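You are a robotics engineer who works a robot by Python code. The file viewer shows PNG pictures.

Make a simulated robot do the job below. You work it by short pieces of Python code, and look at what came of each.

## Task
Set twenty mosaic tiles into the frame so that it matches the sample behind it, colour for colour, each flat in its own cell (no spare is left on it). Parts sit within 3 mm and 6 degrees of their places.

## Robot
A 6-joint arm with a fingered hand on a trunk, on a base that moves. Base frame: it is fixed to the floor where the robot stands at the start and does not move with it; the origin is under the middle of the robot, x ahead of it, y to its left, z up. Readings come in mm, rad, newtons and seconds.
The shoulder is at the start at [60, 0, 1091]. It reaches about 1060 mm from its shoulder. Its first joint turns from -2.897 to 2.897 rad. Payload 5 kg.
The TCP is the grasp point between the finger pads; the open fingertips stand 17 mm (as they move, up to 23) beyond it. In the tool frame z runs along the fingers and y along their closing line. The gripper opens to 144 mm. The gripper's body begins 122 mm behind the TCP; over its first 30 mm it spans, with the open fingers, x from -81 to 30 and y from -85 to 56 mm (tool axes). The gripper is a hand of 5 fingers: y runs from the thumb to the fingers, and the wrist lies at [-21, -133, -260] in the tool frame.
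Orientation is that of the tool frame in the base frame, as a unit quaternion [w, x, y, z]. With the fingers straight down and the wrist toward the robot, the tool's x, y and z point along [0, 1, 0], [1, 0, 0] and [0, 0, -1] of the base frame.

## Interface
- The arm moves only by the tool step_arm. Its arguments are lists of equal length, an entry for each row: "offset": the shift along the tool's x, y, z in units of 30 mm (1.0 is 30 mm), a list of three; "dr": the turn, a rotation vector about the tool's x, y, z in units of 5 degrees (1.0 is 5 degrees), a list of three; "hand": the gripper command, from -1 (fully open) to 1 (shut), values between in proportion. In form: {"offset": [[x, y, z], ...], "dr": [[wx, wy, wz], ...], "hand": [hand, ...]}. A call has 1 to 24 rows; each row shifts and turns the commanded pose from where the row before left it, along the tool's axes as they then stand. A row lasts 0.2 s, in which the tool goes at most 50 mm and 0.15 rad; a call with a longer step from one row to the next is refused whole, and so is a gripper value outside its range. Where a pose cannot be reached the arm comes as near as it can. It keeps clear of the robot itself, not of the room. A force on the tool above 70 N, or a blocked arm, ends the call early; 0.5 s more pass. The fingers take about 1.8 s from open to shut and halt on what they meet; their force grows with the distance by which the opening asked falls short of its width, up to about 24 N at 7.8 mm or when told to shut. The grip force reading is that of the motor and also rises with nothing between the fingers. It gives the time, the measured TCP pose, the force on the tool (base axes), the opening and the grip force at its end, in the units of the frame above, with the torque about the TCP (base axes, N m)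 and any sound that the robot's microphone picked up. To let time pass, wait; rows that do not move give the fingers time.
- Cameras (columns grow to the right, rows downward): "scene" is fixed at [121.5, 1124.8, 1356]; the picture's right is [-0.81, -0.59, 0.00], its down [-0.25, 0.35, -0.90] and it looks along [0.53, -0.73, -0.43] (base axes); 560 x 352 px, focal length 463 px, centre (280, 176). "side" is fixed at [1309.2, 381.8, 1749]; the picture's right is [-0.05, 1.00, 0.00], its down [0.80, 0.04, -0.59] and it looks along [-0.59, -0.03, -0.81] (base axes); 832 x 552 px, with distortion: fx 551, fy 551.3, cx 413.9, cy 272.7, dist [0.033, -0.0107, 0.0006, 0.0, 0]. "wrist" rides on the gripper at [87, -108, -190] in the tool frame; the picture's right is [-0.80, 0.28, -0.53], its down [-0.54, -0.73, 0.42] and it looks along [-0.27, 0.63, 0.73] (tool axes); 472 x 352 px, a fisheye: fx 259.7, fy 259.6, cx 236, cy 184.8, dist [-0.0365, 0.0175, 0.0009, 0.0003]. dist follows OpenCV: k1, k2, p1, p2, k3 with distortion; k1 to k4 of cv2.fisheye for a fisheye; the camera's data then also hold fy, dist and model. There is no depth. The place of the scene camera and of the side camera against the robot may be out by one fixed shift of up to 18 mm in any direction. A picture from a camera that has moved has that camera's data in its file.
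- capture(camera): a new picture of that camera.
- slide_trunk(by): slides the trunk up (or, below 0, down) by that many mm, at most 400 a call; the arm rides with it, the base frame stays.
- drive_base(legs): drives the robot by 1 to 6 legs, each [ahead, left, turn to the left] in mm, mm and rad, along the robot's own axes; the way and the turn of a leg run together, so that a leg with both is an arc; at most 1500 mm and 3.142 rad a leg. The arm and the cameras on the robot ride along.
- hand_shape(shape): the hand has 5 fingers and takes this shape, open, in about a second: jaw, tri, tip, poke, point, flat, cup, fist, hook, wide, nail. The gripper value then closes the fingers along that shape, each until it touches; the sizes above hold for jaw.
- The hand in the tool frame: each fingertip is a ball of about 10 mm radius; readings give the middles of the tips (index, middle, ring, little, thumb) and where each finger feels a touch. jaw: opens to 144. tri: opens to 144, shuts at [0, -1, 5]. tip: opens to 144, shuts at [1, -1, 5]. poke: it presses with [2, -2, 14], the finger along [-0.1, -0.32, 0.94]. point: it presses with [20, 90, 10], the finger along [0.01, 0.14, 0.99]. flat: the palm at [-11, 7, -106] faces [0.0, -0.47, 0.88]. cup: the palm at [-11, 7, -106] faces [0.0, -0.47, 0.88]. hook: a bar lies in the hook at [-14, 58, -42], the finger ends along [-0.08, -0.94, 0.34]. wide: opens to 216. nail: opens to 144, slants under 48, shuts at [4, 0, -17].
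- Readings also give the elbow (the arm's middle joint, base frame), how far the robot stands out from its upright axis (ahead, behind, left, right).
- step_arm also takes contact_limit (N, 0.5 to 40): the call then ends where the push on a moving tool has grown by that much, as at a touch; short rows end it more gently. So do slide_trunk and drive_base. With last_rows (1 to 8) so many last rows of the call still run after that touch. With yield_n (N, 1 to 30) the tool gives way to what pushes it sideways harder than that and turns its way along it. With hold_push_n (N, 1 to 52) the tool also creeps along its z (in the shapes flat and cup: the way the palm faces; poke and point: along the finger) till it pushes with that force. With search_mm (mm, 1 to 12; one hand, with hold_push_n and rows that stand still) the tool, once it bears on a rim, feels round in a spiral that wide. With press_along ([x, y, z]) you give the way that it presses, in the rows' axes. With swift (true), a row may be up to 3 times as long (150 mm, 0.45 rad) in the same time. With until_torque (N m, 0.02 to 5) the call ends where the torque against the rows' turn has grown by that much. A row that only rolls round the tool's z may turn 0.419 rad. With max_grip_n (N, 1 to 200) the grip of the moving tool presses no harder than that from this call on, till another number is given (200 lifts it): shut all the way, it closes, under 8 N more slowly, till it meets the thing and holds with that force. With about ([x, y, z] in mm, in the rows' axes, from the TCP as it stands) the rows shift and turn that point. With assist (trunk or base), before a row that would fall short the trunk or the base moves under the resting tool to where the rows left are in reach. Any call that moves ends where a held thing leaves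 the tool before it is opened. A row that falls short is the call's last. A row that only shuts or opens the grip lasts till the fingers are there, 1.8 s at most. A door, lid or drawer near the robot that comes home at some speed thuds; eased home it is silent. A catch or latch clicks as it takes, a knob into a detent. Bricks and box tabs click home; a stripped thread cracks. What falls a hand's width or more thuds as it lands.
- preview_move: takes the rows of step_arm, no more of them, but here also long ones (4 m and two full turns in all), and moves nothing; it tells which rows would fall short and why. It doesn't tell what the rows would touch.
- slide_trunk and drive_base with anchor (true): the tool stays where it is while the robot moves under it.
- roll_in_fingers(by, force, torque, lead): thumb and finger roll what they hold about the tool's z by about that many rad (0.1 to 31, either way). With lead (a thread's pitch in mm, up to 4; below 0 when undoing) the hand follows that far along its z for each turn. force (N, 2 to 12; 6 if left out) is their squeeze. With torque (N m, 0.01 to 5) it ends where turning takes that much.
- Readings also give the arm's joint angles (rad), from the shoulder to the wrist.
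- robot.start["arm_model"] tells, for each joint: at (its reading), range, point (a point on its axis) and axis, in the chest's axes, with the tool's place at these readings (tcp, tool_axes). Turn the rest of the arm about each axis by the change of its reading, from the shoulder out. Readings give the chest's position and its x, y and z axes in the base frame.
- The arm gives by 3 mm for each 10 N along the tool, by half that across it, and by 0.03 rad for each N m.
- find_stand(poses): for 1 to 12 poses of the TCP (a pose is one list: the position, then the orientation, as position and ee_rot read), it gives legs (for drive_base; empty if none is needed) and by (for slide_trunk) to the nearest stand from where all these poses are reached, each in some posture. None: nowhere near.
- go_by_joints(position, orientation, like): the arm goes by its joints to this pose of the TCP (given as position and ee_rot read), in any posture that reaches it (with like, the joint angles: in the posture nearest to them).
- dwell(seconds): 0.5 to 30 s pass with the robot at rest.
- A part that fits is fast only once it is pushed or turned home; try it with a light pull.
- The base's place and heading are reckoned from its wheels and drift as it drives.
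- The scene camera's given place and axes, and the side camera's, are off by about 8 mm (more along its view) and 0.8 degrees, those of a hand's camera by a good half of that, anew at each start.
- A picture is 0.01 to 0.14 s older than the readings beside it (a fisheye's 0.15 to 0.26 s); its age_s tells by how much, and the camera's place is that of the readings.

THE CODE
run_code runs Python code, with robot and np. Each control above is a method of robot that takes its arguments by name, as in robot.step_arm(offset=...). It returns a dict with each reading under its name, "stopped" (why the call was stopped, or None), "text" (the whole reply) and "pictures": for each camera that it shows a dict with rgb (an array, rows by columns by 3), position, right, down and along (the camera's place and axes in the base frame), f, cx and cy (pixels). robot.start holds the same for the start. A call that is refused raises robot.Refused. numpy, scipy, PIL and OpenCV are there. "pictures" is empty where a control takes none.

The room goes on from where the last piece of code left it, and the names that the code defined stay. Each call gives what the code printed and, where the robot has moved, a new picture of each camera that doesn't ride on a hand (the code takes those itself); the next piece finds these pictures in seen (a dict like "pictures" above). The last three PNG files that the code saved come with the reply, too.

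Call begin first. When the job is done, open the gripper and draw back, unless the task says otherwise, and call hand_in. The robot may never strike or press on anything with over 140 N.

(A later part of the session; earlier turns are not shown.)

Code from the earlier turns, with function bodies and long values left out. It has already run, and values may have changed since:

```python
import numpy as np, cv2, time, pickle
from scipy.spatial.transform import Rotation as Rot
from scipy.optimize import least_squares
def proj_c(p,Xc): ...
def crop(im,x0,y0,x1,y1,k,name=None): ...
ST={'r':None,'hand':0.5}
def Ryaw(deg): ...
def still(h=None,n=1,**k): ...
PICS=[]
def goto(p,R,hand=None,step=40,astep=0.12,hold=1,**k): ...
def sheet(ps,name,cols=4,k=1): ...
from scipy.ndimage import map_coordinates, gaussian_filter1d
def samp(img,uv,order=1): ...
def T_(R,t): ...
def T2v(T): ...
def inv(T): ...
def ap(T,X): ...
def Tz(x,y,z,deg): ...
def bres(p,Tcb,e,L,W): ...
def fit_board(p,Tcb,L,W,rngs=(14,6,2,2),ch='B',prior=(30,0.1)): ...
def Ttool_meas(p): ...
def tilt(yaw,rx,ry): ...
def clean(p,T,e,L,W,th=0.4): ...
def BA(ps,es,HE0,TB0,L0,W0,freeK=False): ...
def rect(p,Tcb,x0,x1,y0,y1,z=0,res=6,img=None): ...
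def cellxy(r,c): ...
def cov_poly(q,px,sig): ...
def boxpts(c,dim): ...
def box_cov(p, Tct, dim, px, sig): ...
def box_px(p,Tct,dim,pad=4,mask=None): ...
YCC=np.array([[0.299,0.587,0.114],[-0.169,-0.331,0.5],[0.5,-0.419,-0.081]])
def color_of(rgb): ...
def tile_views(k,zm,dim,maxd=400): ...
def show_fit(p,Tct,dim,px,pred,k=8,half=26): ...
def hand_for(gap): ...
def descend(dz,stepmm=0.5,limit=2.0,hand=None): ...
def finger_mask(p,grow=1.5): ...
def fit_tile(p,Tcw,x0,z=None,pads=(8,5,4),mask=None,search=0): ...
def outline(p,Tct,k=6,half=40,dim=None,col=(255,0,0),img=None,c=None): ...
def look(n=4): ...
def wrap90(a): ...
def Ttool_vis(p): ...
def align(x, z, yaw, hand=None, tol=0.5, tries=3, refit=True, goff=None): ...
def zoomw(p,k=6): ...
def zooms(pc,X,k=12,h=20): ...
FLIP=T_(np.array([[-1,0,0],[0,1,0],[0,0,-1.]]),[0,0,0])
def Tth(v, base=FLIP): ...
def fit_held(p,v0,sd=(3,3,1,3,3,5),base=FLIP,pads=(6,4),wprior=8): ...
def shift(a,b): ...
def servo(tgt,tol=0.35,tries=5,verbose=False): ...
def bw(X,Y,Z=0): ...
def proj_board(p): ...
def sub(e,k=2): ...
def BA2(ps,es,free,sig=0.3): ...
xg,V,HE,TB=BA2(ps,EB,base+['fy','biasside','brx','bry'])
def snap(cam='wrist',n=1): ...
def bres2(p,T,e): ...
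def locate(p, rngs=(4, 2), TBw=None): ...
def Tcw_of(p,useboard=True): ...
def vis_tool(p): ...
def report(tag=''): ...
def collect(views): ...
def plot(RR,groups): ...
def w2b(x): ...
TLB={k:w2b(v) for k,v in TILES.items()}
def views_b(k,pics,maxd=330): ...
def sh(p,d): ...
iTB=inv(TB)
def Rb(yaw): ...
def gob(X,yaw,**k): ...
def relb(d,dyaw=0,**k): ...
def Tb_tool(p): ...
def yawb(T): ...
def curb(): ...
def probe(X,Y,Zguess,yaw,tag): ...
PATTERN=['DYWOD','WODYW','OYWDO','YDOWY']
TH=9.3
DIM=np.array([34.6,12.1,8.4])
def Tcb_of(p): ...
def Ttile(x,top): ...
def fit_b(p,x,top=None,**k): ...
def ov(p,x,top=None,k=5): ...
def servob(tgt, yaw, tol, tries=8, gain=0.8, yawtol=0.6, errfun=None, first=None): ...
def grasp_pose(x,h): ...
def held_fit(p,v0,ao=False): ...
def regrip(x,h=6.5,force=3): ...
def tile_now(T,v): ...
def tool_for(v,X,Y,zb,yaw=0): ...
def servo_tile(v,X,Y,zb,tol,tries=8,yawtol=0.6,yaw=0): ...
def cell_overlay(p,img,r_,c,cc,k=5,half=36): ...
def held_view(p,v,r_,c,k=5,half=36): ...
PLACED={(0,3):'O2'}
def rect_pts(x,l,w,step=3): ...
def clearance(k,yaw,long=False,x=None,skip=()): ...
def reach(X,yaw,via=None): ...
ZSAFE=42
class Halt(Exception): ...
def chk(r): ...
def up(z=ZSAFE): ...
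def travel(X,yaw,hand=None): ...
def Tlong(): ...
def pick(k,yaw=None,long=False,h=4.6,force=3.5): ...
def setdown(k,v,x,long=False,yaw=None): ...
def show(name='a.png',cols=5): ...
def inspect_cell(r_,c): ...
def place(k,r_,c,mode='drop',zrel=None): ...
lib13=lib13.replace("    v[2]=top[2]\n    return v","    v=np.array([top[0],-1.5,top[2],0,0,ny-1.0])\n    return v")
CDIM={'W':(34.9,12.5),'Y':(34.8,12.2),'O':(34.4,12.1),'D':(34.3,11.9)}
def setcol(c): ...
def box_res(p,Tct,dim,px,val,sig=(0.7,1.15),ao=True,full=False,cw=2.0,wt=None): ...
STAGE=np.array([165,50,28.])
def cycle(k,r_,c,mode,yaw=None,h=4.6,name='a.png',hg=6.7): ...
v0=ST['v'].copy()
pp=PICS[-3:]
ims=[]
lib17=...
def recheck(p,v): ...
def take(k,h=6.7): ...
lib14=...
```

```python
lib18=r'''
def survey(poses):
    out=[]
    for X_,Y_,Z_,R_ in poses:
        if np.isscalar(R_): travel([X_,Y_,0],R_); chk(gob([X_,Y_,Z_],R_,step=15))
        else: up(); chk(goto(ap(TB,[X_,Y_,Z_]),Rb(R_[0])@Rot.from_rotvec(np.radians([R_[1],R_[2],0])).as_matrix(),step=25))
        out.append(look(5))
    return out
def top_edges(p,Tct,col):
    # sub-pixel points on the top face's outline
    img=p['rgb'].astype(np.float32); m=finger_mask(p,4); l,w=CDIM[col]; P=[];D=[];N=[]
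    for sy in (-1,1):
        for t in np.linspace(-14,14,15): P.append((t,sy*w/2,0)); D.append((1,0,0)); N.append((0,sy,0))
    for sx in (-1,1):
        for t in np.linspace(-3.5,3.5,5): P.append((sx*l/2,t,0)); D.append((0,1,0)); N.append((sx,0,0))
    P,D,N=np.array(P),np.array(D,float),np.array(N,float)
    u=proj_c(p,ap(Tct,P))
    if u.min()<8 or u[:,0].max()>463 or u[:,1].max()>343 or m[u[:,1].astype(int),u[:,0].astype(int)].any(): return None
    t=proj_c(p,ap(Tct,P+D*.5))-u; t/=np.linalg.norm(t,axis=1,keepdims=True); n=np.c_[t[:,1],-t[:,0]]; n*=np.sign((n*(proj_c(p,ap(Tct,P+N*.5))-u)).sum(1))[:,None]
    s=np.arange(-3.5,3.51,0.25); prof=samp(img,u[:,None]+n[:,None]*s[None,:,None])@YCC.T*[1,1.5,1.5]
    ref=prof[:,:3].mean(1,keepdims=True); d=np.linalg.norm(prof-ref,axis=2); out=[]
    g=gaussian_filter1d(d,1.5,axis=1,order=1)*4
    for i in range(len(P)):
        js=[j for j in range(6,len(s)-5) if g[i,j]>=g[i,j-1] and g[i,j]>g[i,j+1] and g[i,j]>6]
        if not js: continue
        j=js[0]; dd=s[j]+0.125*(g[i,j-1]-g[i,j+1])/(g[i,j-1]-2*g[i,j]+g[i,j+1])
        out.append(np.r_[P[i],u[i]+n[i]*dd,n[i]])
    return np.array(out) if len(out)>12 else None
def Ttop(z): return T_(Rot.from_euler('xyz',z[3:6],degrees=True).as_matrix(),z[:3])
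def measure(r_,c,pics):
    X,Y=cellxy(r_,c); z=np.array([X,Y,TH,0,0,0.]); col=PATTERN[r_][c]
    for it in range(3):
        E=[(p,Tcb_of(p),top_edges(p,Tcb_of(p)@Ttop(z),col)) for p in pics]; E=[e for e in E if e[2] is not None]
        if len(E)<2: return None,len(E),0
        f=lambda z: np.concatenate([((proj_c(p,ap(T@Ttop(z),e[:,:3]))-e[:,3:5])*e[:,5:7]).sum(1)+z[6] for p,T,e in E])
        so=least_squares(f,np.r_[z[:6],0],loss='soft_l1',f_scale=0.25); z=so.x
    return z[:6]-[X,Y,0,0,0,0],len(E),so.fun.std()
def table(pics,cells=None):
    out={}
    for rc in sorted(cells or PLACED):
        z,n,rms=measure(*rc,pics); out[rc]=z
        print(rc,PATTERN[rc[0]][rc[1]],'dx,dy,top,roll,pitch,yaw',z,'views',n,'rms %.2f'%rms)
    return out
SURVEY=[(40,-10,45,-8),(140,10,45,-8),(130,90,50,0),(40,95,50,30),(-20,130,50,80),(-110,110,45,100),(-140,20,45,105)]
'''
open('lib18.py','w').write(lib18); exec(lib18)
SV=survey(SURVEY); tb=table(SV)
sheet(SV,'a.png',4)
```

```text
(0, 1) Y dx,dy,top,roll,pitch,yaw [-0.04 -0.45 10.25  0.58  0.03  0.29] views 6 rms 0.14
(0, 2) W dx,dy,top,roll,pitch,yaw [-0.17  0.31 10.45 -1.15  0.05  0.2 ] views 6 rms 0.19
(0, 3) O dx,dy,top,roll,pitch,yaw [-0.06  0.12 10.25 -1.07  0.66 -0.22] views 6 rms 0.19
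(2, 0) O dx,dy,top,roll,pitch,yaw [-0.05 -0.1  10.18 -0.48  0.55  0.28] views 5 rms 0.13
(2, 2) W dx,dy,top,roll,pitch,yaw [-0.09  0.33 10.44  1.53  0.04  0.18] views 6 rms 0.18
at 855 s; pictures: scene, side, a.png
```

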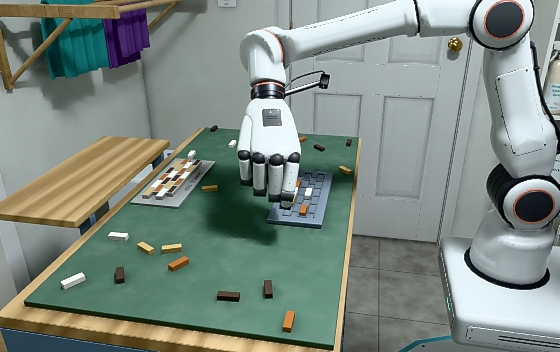

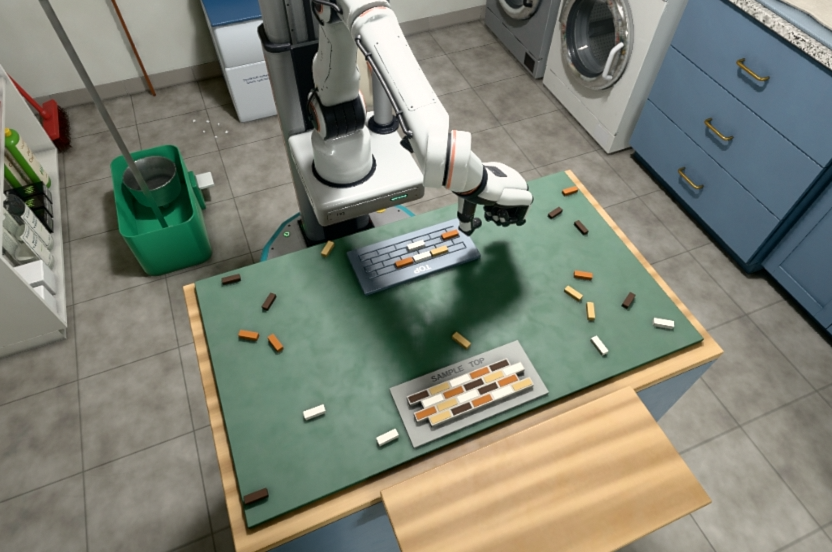

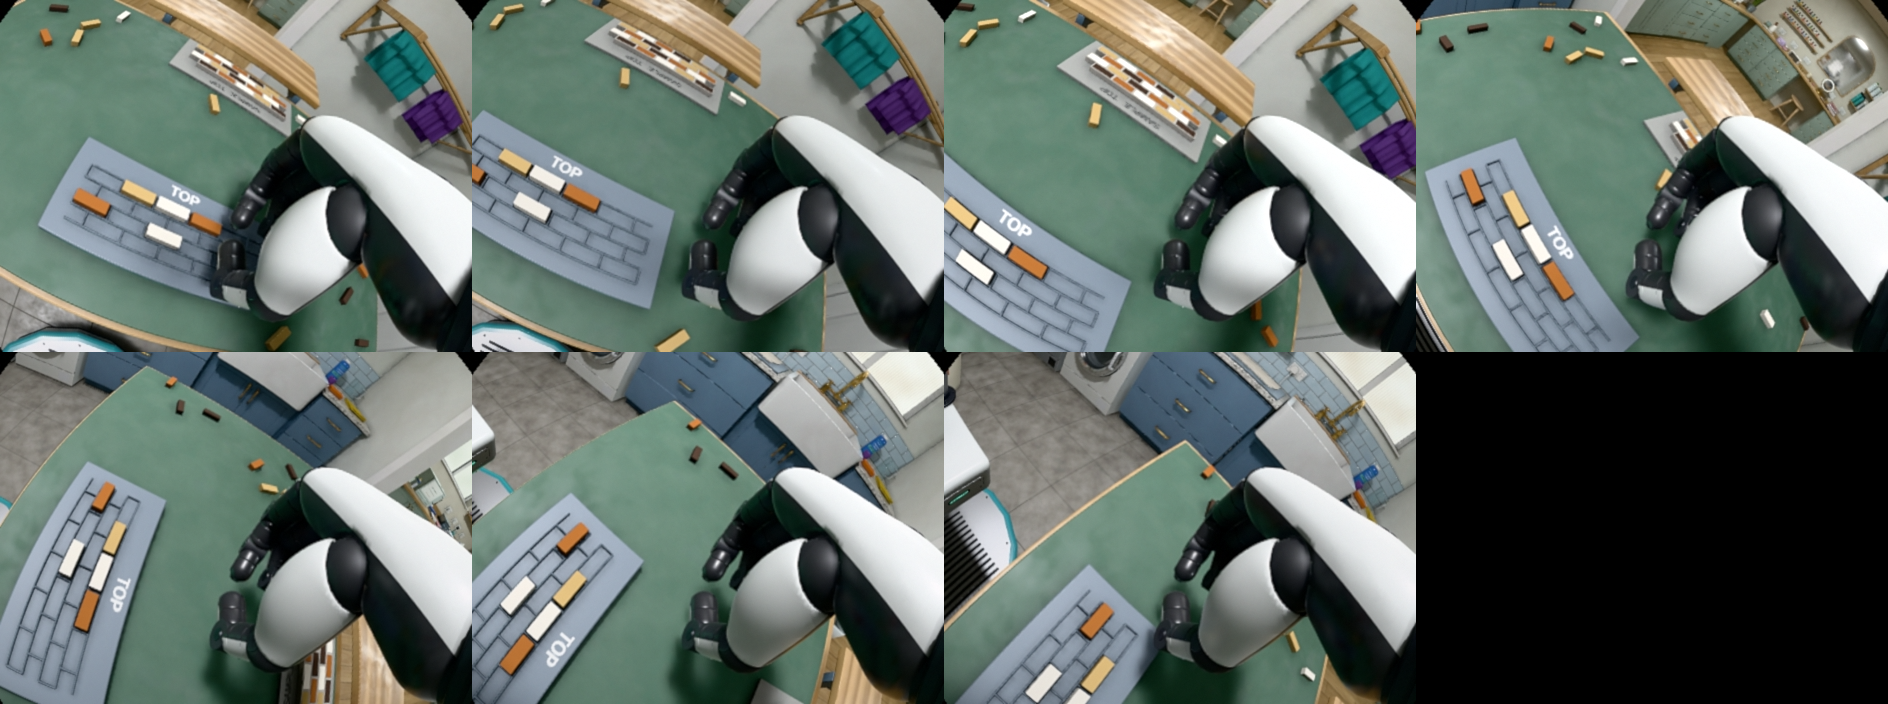

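```python
def probe(X,Y,Zguess,yaw,tag):
    travel([X,Y,0],yaw,hand=hand_for(1.5)); gob([X,Y,Zguess+10],yaw,step=10); gob([X,Y,Zguess+2.5],yaw,step=3); out=[]
    for i in range(16):
        relb([0,0,-0.4]); r=still(None,5); p=snap(); T=Tb_tool(p); F=r['mean force'][2]
        out.append((T[2,3],F))
        if F>2.6: break
    print(tag,p['nb'],T[:2,3],' '.join('%.2f/%.1f'%o for o in out))
    gob([X,Y,Zguess+20],yaw,step=4); return out
for rc in [(0,3),(2,2)]:
    X,Y=cellxy(*rc); c=np.array([X,Y,0])-Ryaw(-7+90)@np.array([0.5,-1,0]); probe(c[0],c[1],3.6,-7,str(rc))
```

```text
(0, 3) [55 95  6 41] [29.65 19.09] 5.43/0.1 5.06/-0.0 5.47/-0.1 4.66/-0.2 4.33/0.0 4.30/0.0 4.42/0.2 3.64/1.9 3.49/1.1 3.40/2.6
(2, 2) [42 40  0 41] [-10.31 -11.08] 4.49/0.0 4.49/-0.0 4.50/0.0 3.98/0.5 3.90/0.9 3.91/0.8 3.89/0.9 3.09/1.9 3.04/3.4
at 900 s; pictures: scene, side
```

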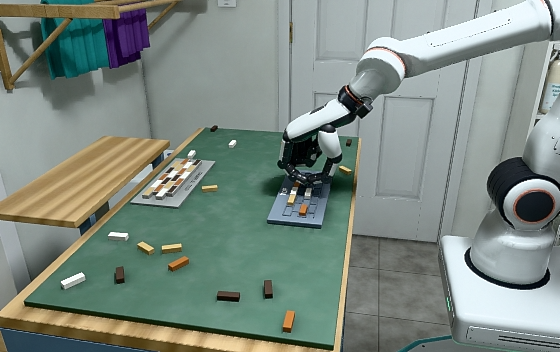

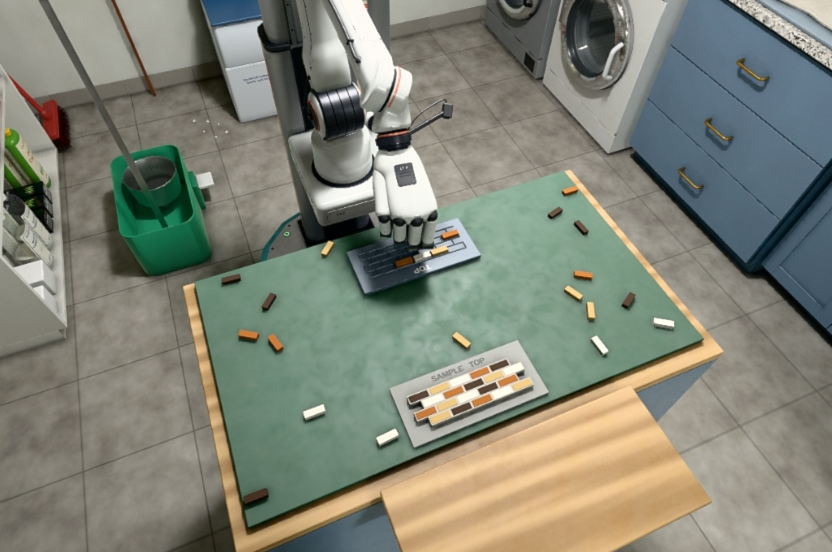

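```python
TH=10.0; ZT=-2.35
lib14=lib14.replace("zrel=eng+0.35 if zrel is None else zrel","near=any(abs(a-r_)==1 and abs(cellxy(a,b)[0]-X)<25 for a,b in PLACED); zrel=((4.35 if near else 3.4)-v[2]-TH) if zrel is None else zrel")
lib14=lib14.replace("t,yw=tool_for(v,X,Y,13)","t,yw=tool_for(v,X,Y,13.5)").replace("servo_tile(v,X,Y,12.5,(0.8,0.8,1.2),5)","servo_tile(v,X,Y,12.5,(0.8,0.8,1.0),5)")
exec(lib14); open('lib14.py','w').write(lib14)
def cycle(k,r_,c,mode='drop',yaw=None,h=5.4,name='a.png',hg=7.55):
    setcol(k[0])
    try:
        v=pick(k,yaw,h=h); setdown(k,v,STAGE); take(k,hg); place(k,r_,c,mode); ok=True
    except Halt as ex: print('HALT',k,ex); ok=False
    sheet([cv2.resize(i,(270,270),interpolation=cv2.INTER_AREA) for i in ST['ims']],name,5); return ok
cycle('D0',0,0)
```

```text
D0 seen [350.63 -78.1   -4.12] moved [-2.37 -0.47 -4.4 ] rms 2.0 [73. 52. 40.] D [43  5 40  0]
  picked h 5.9 gap 4.4 3.7 ff 3.4 v [-0.08 -1.66 -9.87  4.82 -8.91  8.29] rms 2.1 [[-1.3, 3.4, -7.1], [-2.1, -7.8, -6.8]]
  set down [164.55  52.22  28.87] dz -1.5 F 3.0 rms 2.2
regrip n 7 h 7.30 v [ 0.97 -1.04 -9.    0.    0.    6.46] rms 2.1 gap 3.5 ff 3.3 F [-0.5, 0.03, 1.21] [89 59 41 24]
  lifted v [ 1.12 -1.1  -9.    0.    0.    6.63] rms 3.1 gap 3.2 ff 3.4 [[-2.2, 5.0, -5.6], None, None, None, [-3.2, -7.1, -6.4]]
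  lit v [ 1.16 -1.1   5.88] rms 3.0 D
  recheck yaw 6.25 -> 7.91 -> 6.87
  release at [-0.35  0.26  2.58] yaw 0.16 tries 1 4 F [0.21, -0.72, 0.29] gap 3.2 ff 3.6 [13 67  7 41] 0.14
  cell (0, 0) off [-0.21  0.09  0.01] rms 4.1 D [55 52  0 41]
at 978 s; pictures: scene, side, a.png
```

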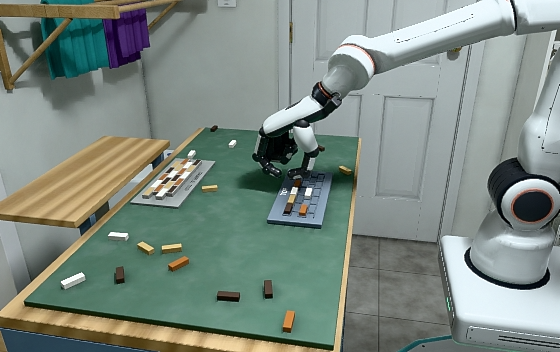

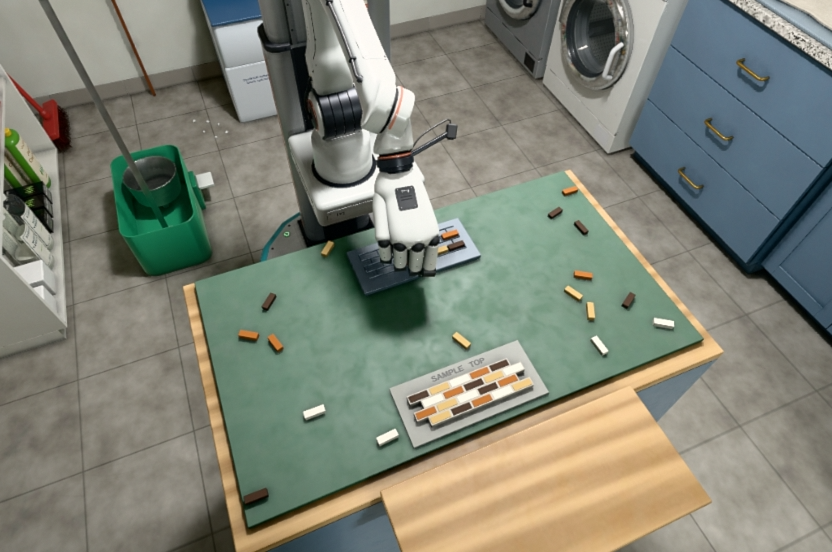

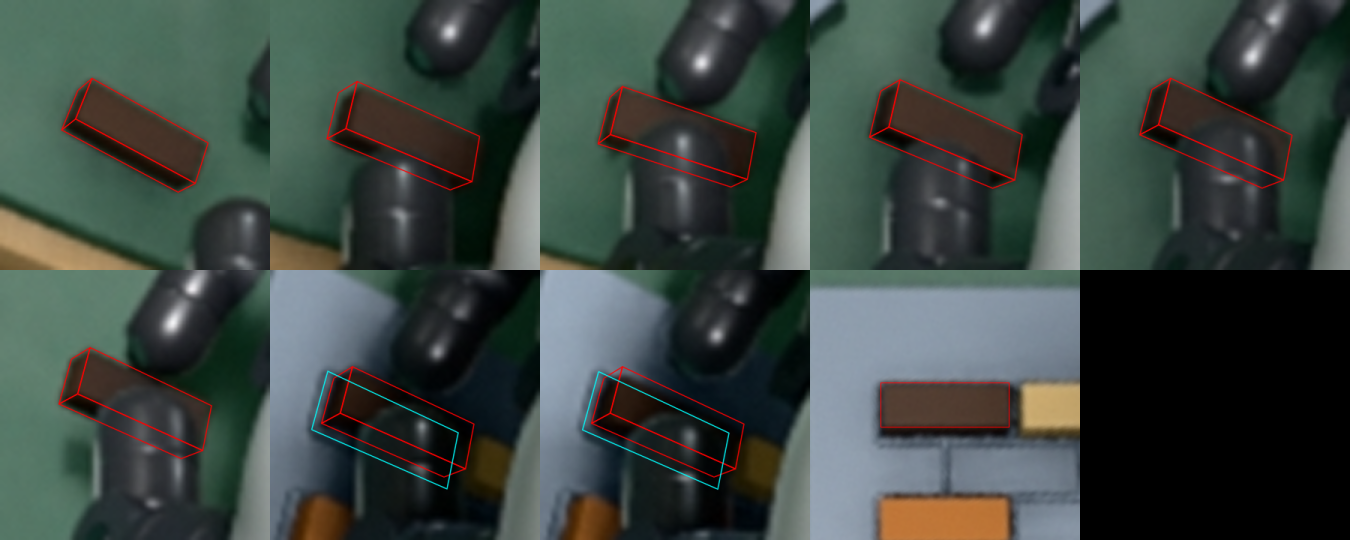

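```python
lib13=lib13.replace("c=np.array([x[0],x[1],ZT])-Ryaw(yw+90)@v[:3]","c=np.array([x[0],x[1],ZT+0.6])-Ryaw(yw+90)@v[:3]").replace("max(dz,-1.2) if dz>-3 else dz+2","max(dz,-0.9) if dz>-3 else dz+2"); open('lib13.py','w').write(lib13); exec(lib13); exec(lib17)
STAGE=np.array([165,50,28.])
cycle('D1',0,4) and cycle('O0',2,4,name='b.png')
```

```text
D1 seen [295.48   0.38  47.3 ] moved [-1.35 -1.21 -1.96] rms 3.1 [83. 58. 45.] D [66 73 41  0]
  picked h 5.5 gap 6.4 6.4 ff 3.8 v [-1.22  1.97 -6.01  0.11  0.63  7.  ] rms 2.3 [[-1.4, 4.8, -8.3], [-3.0, -7.5, -6.6]]
  set down [164.88  50.86  28.86] dz -0.4 F 0.6 rms 2.4
regrip n 2 h 7.64 v [ 1.04 -0.95 -8.67  0.    0.    3.74] rms 2.3 gap 4.7 ff 3.5 F [-0.15, -0.17, -0.14] [89 60 41 20]
  lifted v [ 1.06 -1.13 -8.67  0.    0.    4.42] rms 3.3 gap 4.7 ff 3.6 [[-2.3, 4.4, -7.0], None, None, None, [-2.1, -8.3, -7.4]]
  lit v [ 0.95 -0.94  5.24] rms 2.9 D
  lit v [ 0.89 -1.05  6.23] rms 2.7 D
  lit v [ 0.94 -1.03  5.49] rms 2.5 D
  recheck yaw 5.86 -> 6.97 -> 7.04
  release at [-0.27 -0.    1.95] yaw -0.21 tries 2 3 F [0.0, -0.14, -0.04] gap 4.7 ff 3.3 [73 91  6 32] 0.06
  cell (0, 4) off [0.25 0.05 0.31] rms 4.8 D [79 50 41  0]
O0 seen [349.09  56.71 -32.73] moved [ 0.93 -2.12  0.85] rms 3.3 [144.  86.  30.] O [0 0 0 0]
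  picked h 5.8 gap 4.6 4.5 ff 3.9 v [  2.06  -1.48 -10.2    3.4    1.11   8.78] rms 4.1 [[-0.4, 4.7, -7.6], [-1.1, -8.4, -7.4]]
  set down [162.53  50.15  27.02] dz -0.1 F 0.8 rms 2.8
regrip n 1 h 7.63 v [ 0.71 -1.32 -8.67  0.    0.    6.67] rms 3.2 gap 3.4 ff 3.5 F [-0.1, -0.21, 0.09] [90 60 41 19]
  lifted v [ 0.76 -1.41 -8.67  0.   -0.    7.3 ] rms 4.1 gap 3.4 ff 3.6 [[-2.2, 4.2, -5.5], None, None, None, [-2.9, -8.8, -6.4]]
  lit v [ 0.75 -1.33  7.09] rms 4.2 O
  recheck yaw 7.20 -> 7.77 -> 8.37
  release at [0.05 0.38 1.98] yaw -0.06 tries 1 9 F [0.09, 0.04, -0.1] gap 3.3 ff 3.7 [68 71  0 41] 0.08
  cell (2, 4) off [ 0.23  0.01 -0.64] rms 4.5 O [84 56 41  0]
at 1112 s; pictures: scene, side, a.png, b.png
```

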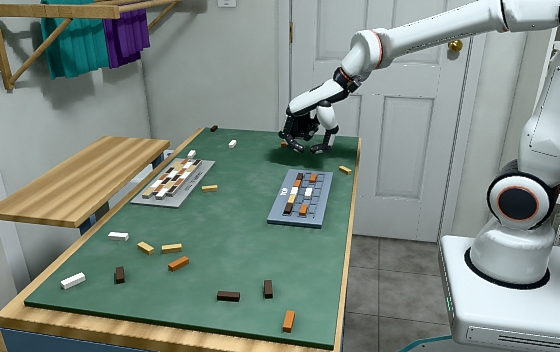

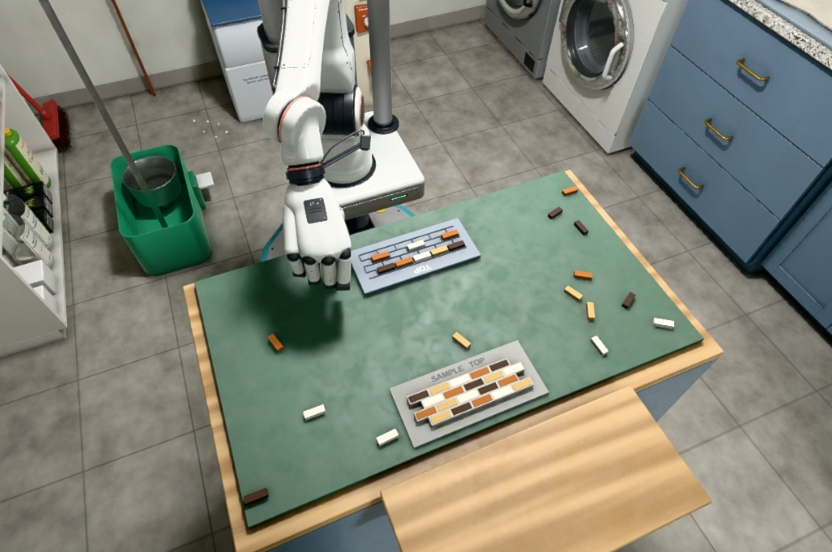

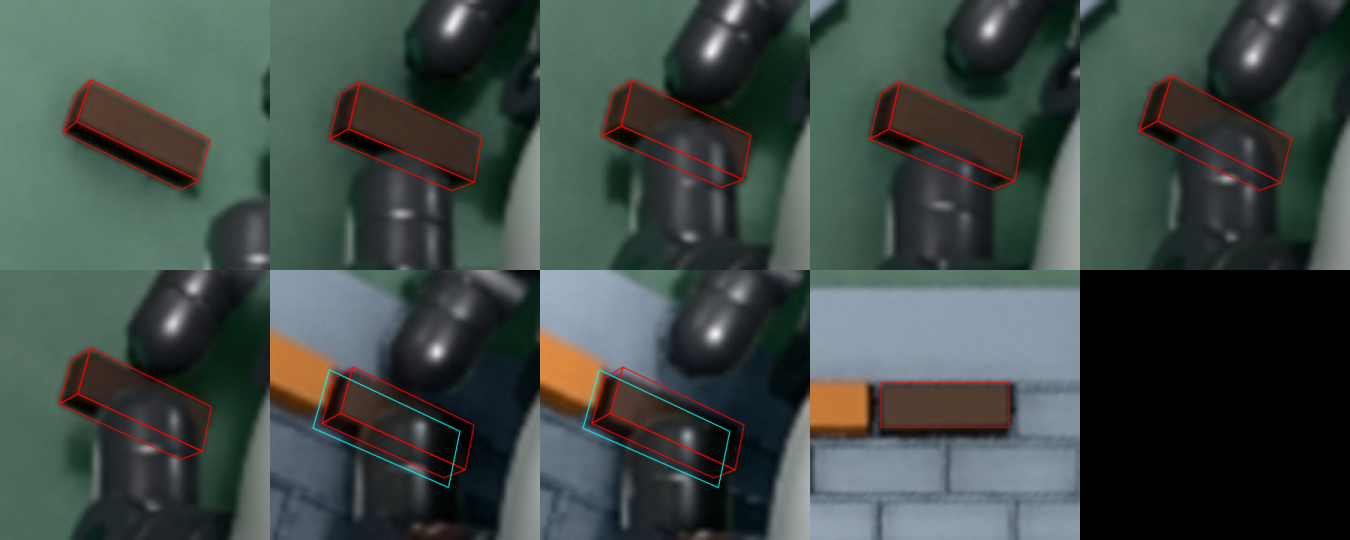

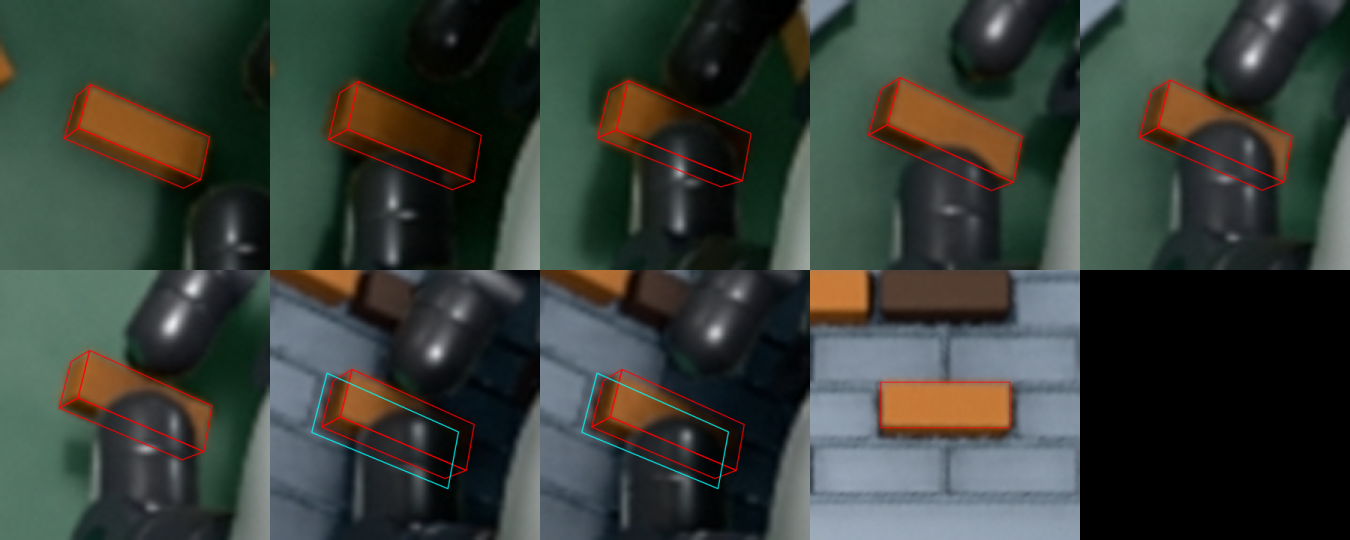

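```python
setcol('D')
cands=[p for p in PICS if p['cam']=='wrist' and p['gap'] is not None and 3<p['gap']<5 and abs(ap(iTB,p['tcp'])[2]-36)<3 and abs(ap(iTB,p['tcp'])[0]-165)<8]
for p in cands:
    if p['rgb'][228,220].astype(int).sum()>230: continue
    v1=np.array([1,-1,-8.8,0,0,6]); D=box_px(p,inv(HE)@Tth(v1),DIM,4,finger_mask(p))
    def f(z):
        dim=z[3:6]; T=T_(np.eye(3),[z[0],z[1],-8.8])@FLIP@Tz(0,0,-dim[2],z[2]); return box_res(p,inv(HE)@T,dim,*D,ao=False)
    print(p['id'],least_squares(f,np.r_[1,-1,6,DIM],loss='soft_l1',f_scale=10).x)
cycle('Y2',2,1,yaw=106)
```

```text
425 [ 1.48 -0.8   7.29 33.64 11.28  8.97]
448 [ 1.43 -1.02  6.53 33.86 11.33  8.46]
449 [ 1.09 -1.14  6.83 34.48 11.42  8.3 ]
450 [ 1.4  -1.13  6.59 33.9  11.4   8.43]
DEV [ -9.13 -13.91  -0.31]
HALT Y2 dev [ -9.13 -13.91  -0.31]
at 1117 s; pictures: scene, side, a.png
```

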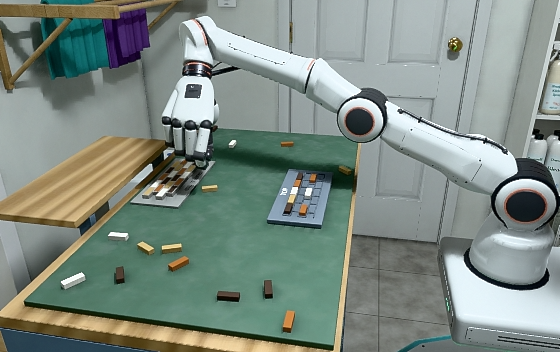

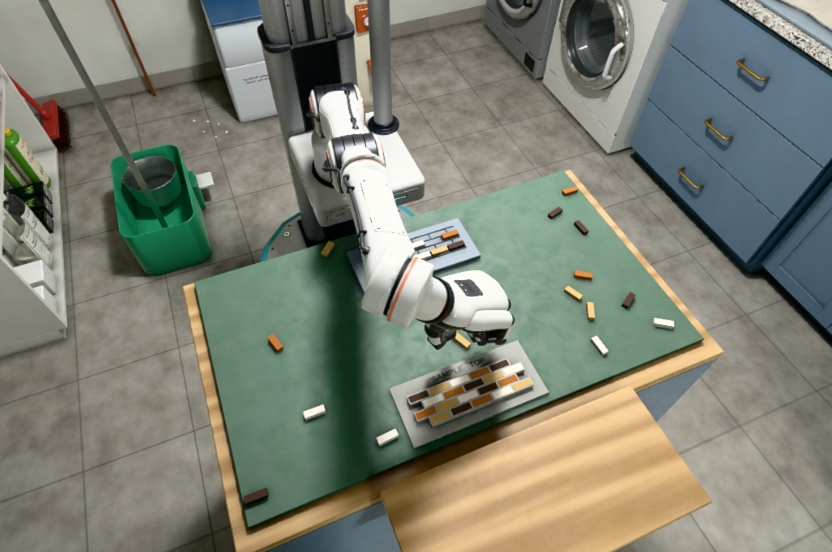

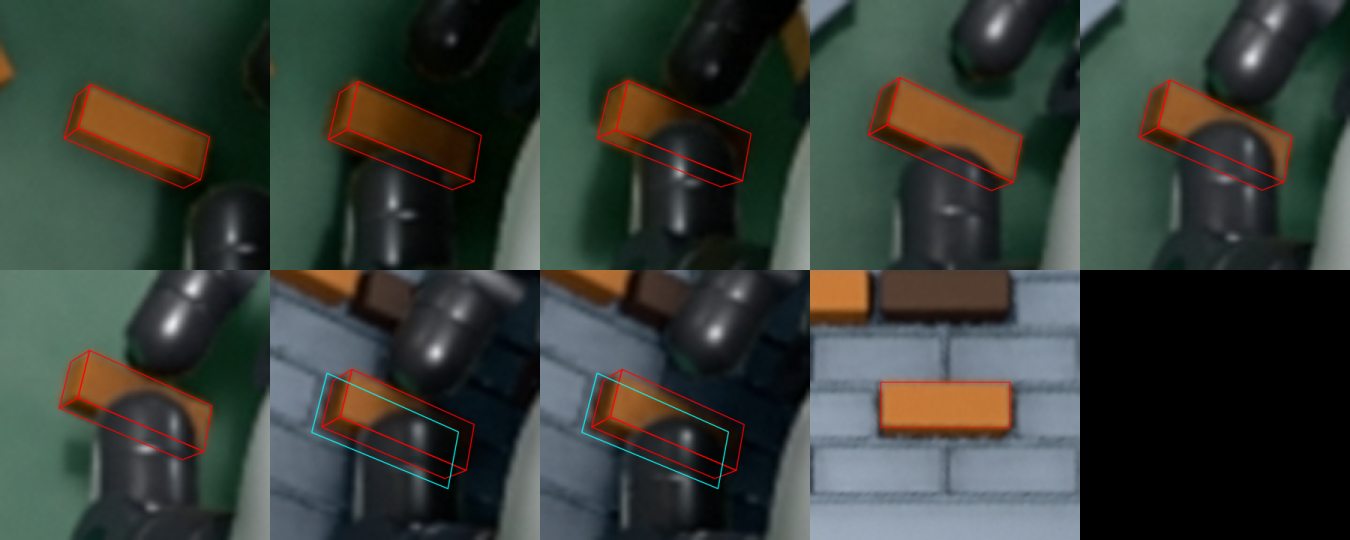

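```python
CDIM['D']=(34.0,11.45)
print(ST['r']['text'].split('\n')[-1])
gob([0,150,60],50); print(ST['dev']); gob([20,150,55],0); print(ST['dev']); gob([20,160,45],-30); print(ST['dev'])
cycle('Y2',2,1,yaw=-74)
```

```text
chest axes: [[0.9057, 0.4239, -0.0018], [-0.4239, 0.9057, -0.0002], [0.0016, 0.0009, 1.0]]
[-0.48 -1.75 -0.25]
[0.05 0.39 2.38]
[-0.82  2.98  0.44]
Y2 seen [ -2.99 214.67 -65.57] moved [ 1.31 -0.53  0.73] rms 2.0 [89. 70. 25.] D [0 0 0 0]
  picked h 5.4 gap 4.6 4.3 ff 3.4 v [  1.08  -0.81 -10.71   3.31   1.67   5.95] rms 2.7 [[-0.1, 4.1, -8.3], [-2.8, -6.7, -7.0]]
  set down [162.84  51.77  24.19] dz -0.1 F 1.9 rms 2.9
regrip n 3 h 7.49 v [ 1.15 -1.12 -8.81  0.    0.    7.45] rms 2.5 gap 3.6 ff 3.6 F [0.08, 0.01, -0.17] [92 50 41 17]
  lifted v [ 1.25 -1.13 -8.81  0.    0.    7.8 ] rms 3.6 gap 3.6 ff 3.6 [[-1.7, 5.5, -5.7], None, None, None, [-2.1, -8.4, -7.2]]
  lit v [ 1.54 -1.38  6.22] rms 3.6 Y
  lit v [ 1.65 -1.5   6.52] rms 3.6 Y
  recheck yaw 6.37 -> 8.55 -> 6.34
  release at [-0.15  0.07  2.42] yaw -0.04 tries 3 2 F [-0.18, 0.02, -0.34] gap 2.5 ff 3.5 [32 26  0 41] 0.08
  cell (2, 1) off [0.34 0.13 0.47] rms 6.0 Y [63 97  3 41]
at 1194 s; pictures: scene, side, a.png
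```

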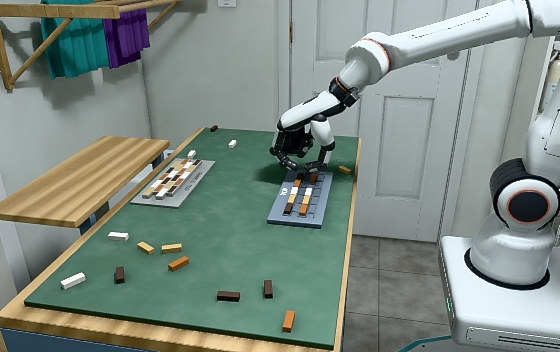

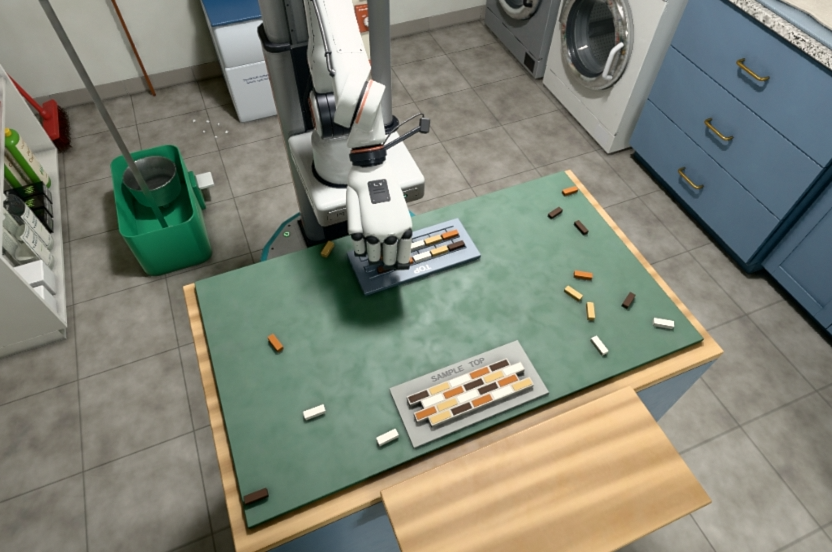

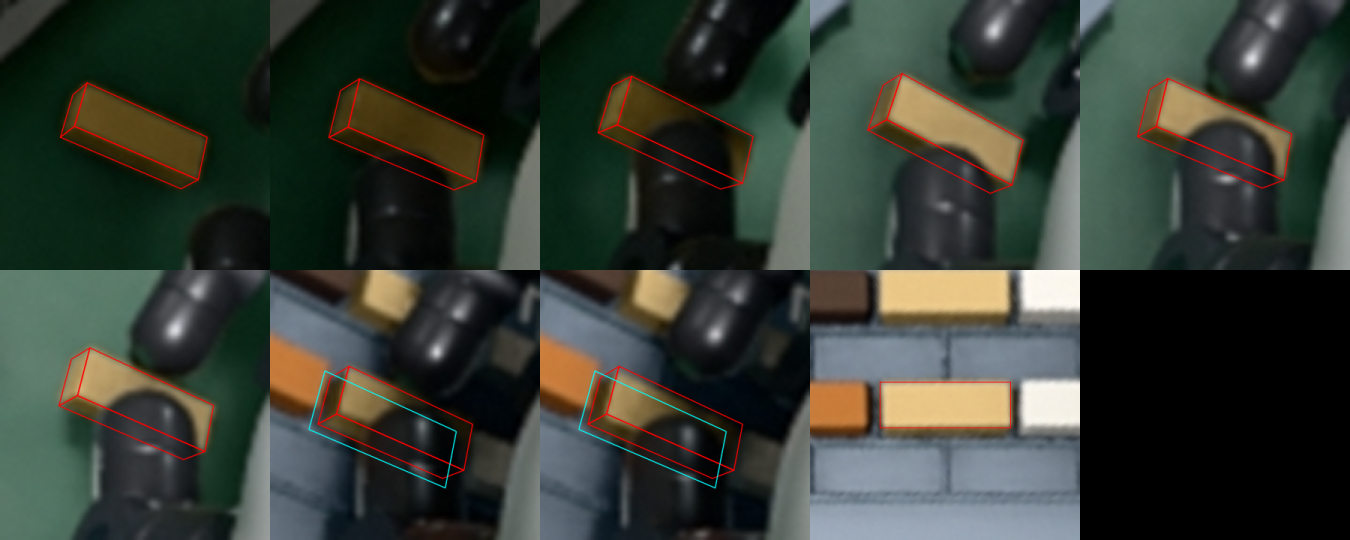

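```python
lib19=r'''
def take(k,h=7.25):
    setcol(k[0]); v,v2,p1,p2,x=regrip(TLB[k],h,force=3.2); ST['ims']+=[ov(p1,x)]
    r=ST['r']
    if r['finger_force']<1.5 or r['finger_gap']<1.5: raise Halt('no tile in hand')
    last=v2
    for X_,Y_,yw in ((170,50,30),(160,40,15),(170,50,30),(160,40,15),(170,50,30)):
        chk(gob([X_,Y_,30],yw,step=8,astep=0.05)); p3=look(4); v3,inf=held_fit(p3,last); print('  lit v',v3[[0,1,5]],'rms %.1f'%inf['rms'],color_of(inf['top']),ST['r']['finger_gap'])
        same=np.abs(v3[:2]-last[:2]).max()<0.3 and abs(v3[5]-last[5])<0.8
        vm=0.5*(last+v3); last=v3
        if same: break
    d=vm[:2]-0.5*(v+v2)[:2]; dz=(d[0]*0.46-d[1]*0.56)/0.525
    if dz>0.35 and d[0]>0.12: vm[:3]-=np.array([0.46,-0.56,-1])*dz; print('  slipped down %.2f'%dz)
    ST['v']=vm
    ST['ims'].append(outline(p3,inv(HE)@Tth(v3),k=5,half=36)); ST['pheld']=p3
    if not same or np.abs(v3[:2]-v[:2]).max()>0.9 or vm[2]>-7.9: raise Halt('tile shifts in the hand')
    return ST['v']
def cycle(k,r_,c,mode='drop',yaw=None,h=5.4,name='a.png',hg=7.25):
    setcol(k[0]); ST['ims']=[]
    try:
        v=pick(k,yaw,h=h); setdown(k,v,STAGE); take(k,hg); place(k,r_,c,mode); ok=True
    except Halt as ex: print('HALT',k,ex); ok=False
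    if ST['ims']: sheet([cv2.resize(i,(270,270),interpolation=cv2.INTER_AREA) for i in ST['ims']],name,5)
    return ok
'''
open('lib19.py','w').write(lib19); exec(lib19)
lib14=lib14.replace("chk(gob(t,yw,step=20,hold=0))","chk(gob(t,yw,step=12,astep=0.05,hold=0))"); exec(lib14); open('lib14.py','w').write(lib14)
x=TLB['D4']; yw=83; R=Ryaw(yw+90); c1=np.array([x[0],x[1],ZSAFE])-R@np.array([22,10,0])
print(reach([x[0],x[1],-13],yw,[(c1,yw)]))
cycle('D4',2,3,yaw=83)
```

```text
every row is in reach
D4 seen [-356.46   64.6   -85.57] moved [-4.66  0.29  3.34] rms 2.4 [82. 61. 50.] D [0 0 0 0]
  picked h 5.9 gap 6.2 5.4 ff 3.9 v [  1.47  -0.14 -10.03   1.71  -5.01   5.83] rms 3.0 [[-0.9, 5.6, -8.0], [-2.3, -7.1, -6.6]]
  set down [164.22  52.58  25.83] dz 0.2 F 0.6 rms 2.4
regrip n 3 h 7.19 v [ 0.84 -1.19 -9.11  0.    0.    7.05] rms 2.3 gap 4.0 ff 3.4 F [-0.2, 0.01, -0.26] [90 52 41 15]
  lifted v [ 0.86 -1.21 -9.11  0.    0.    7.55] rms 2.9 gap 4.0 ff 3.1 [[-1.2, 3.9, -7.6], None, None, None, [-1.6, -7.8, -6.8]]
  lit v [ 2.   -1.35  2.1 ] rms 2.8 D 3.4
  lit v [ 1.27 -1.71  7.45] rms 3.0 D 3.4
  lit v [ 1.34 -1.69  6.79] rms 2.8 D 3.4
  slipped down 0.93
  recheck yaw 7.12 -> 7.80 -> 6.37
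  release at [-0.39  0.11  1.35] yaw -0.23 tries 2 7 F [0.21, -0.03, -0.14] gap 3.5 ff 3.4 [51 55  0 41] 0.07
  cell (2, 3) off [ 0.17  0.23 -0.32] rms 4.3 D [92 71 19  7]
at 1273 s; pictures: scene, side, a.png
```

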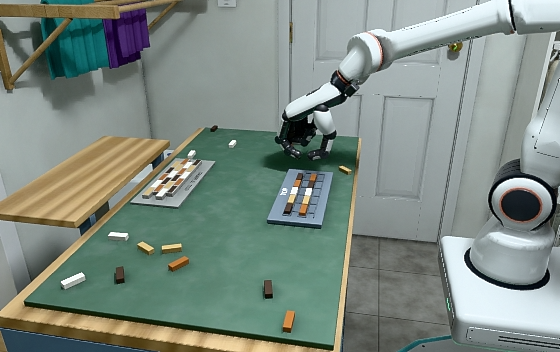

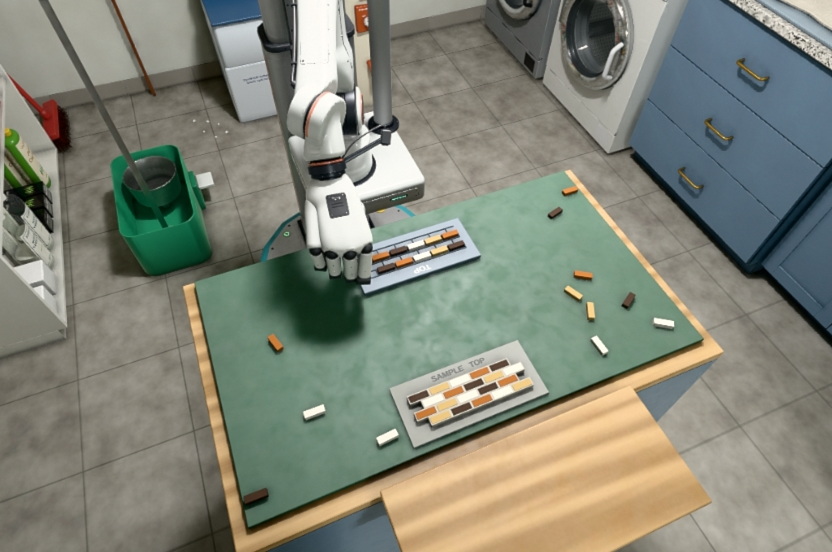

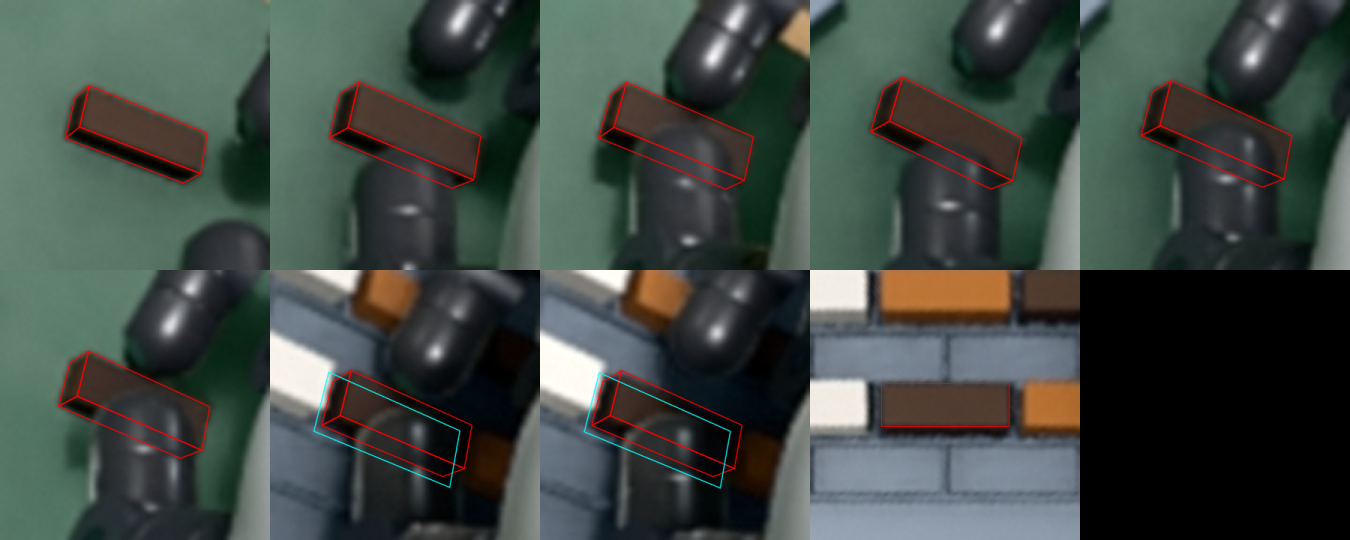

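```python
idx=ST['pheld']['id']
ims=[np.array(crop(PICS[i]['rgb'],205,205,260,265,7)) for i in range(idx-4,idx+1)]
for im in ims:
    for t in range(0,385,35): cv2.line(im,(t,0),(t,420),(255,255,0),1) if t%105==0 else None
    for t in range(0,420,105): cv2.line(im,(0,t),(385,t),(255,255,0),1)
sheet(ims,'a.png',5)
for i in range(idx-4,idx+1): print(PICS[i]['tips'][0],PICS[i]['tips'][4],PICS[i]['gap'])
SV=survey(SURVEY); tb=table(SV)
```

```text
[5.1, 11.7, -14.9] [2.6, -15.8, -17.1] 4.0
[5.1, 11.7, -14.9] [2.6, -15.8, -17.1] 4.0
[4.6, 10.7, -15.4] [2.9, -15.6, -17.5] 3.4
[4.6, 10.7, -15.4] [2.9, -15.6, -17.5] 3.4
[4.6, 10.7, -15.4] [2.9, -15.6, -17.5] 3.4
DEV [-4.75  0.13 -0.75]
(0, 0) D dx,dy,top,roll,pitch,yaw [ 0.34 -0.21 10.54 -0.43 -0.96 -0.06] views 5 rms 0.56
(0, 1) Y dx,dy,top,roll,pitch,yaw [-0.23 -0.45 10.24 -0.71  0.8   0.24] views 6 rms 0.13
(0, 2) W dx,dy,top,roll,pitch,yaw [-0.21  0.28 10.43  0.08  0.19  0.27] views 6 rms 0.17
(0, 3) O dx,dy,top,roll,pitch,yaw [ 0.12  0.01 10.24 -1.85  0.48 -0.11] views 6 rms 0.18
(0, 4) D dx,dy,top,roll,pitch,yaw [ 0.04  0.18 10.7   6.38  1.66  0.42] views 4 rms 0.42
(2, 0) O dx,dy,top,roll,pitch,yaw [-0.07 -0.08 10.28 -0.81  0.18  0.3 ] views 5 rms 0.15
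(2, 1) Y dx,dy,top,roll,pitch,yaw [ 0.22  0.01 10.39  0.55  0.45  0.36] views 6 rms 0.15
(2, 2) W dx,dy,top,roll,pitch,yaw [-0.24  0.26 10.54  0.7   0.43  0.06] views 6 rms 0.17
(2, 3) D dx,dy,top,roll,pitch,yaw [ 0.23 -0.11 11.26  3.37 -0.3  -0.21] views 4 rms 0.43
(2, 4) O dx,dy,top,roll,pitch,yaw [ 0.07 -0.05 10.38 -0.34 -0.61 -0.62] views 3 rms 0.17
at 1297 s; pictures: scene, side, a.png
```

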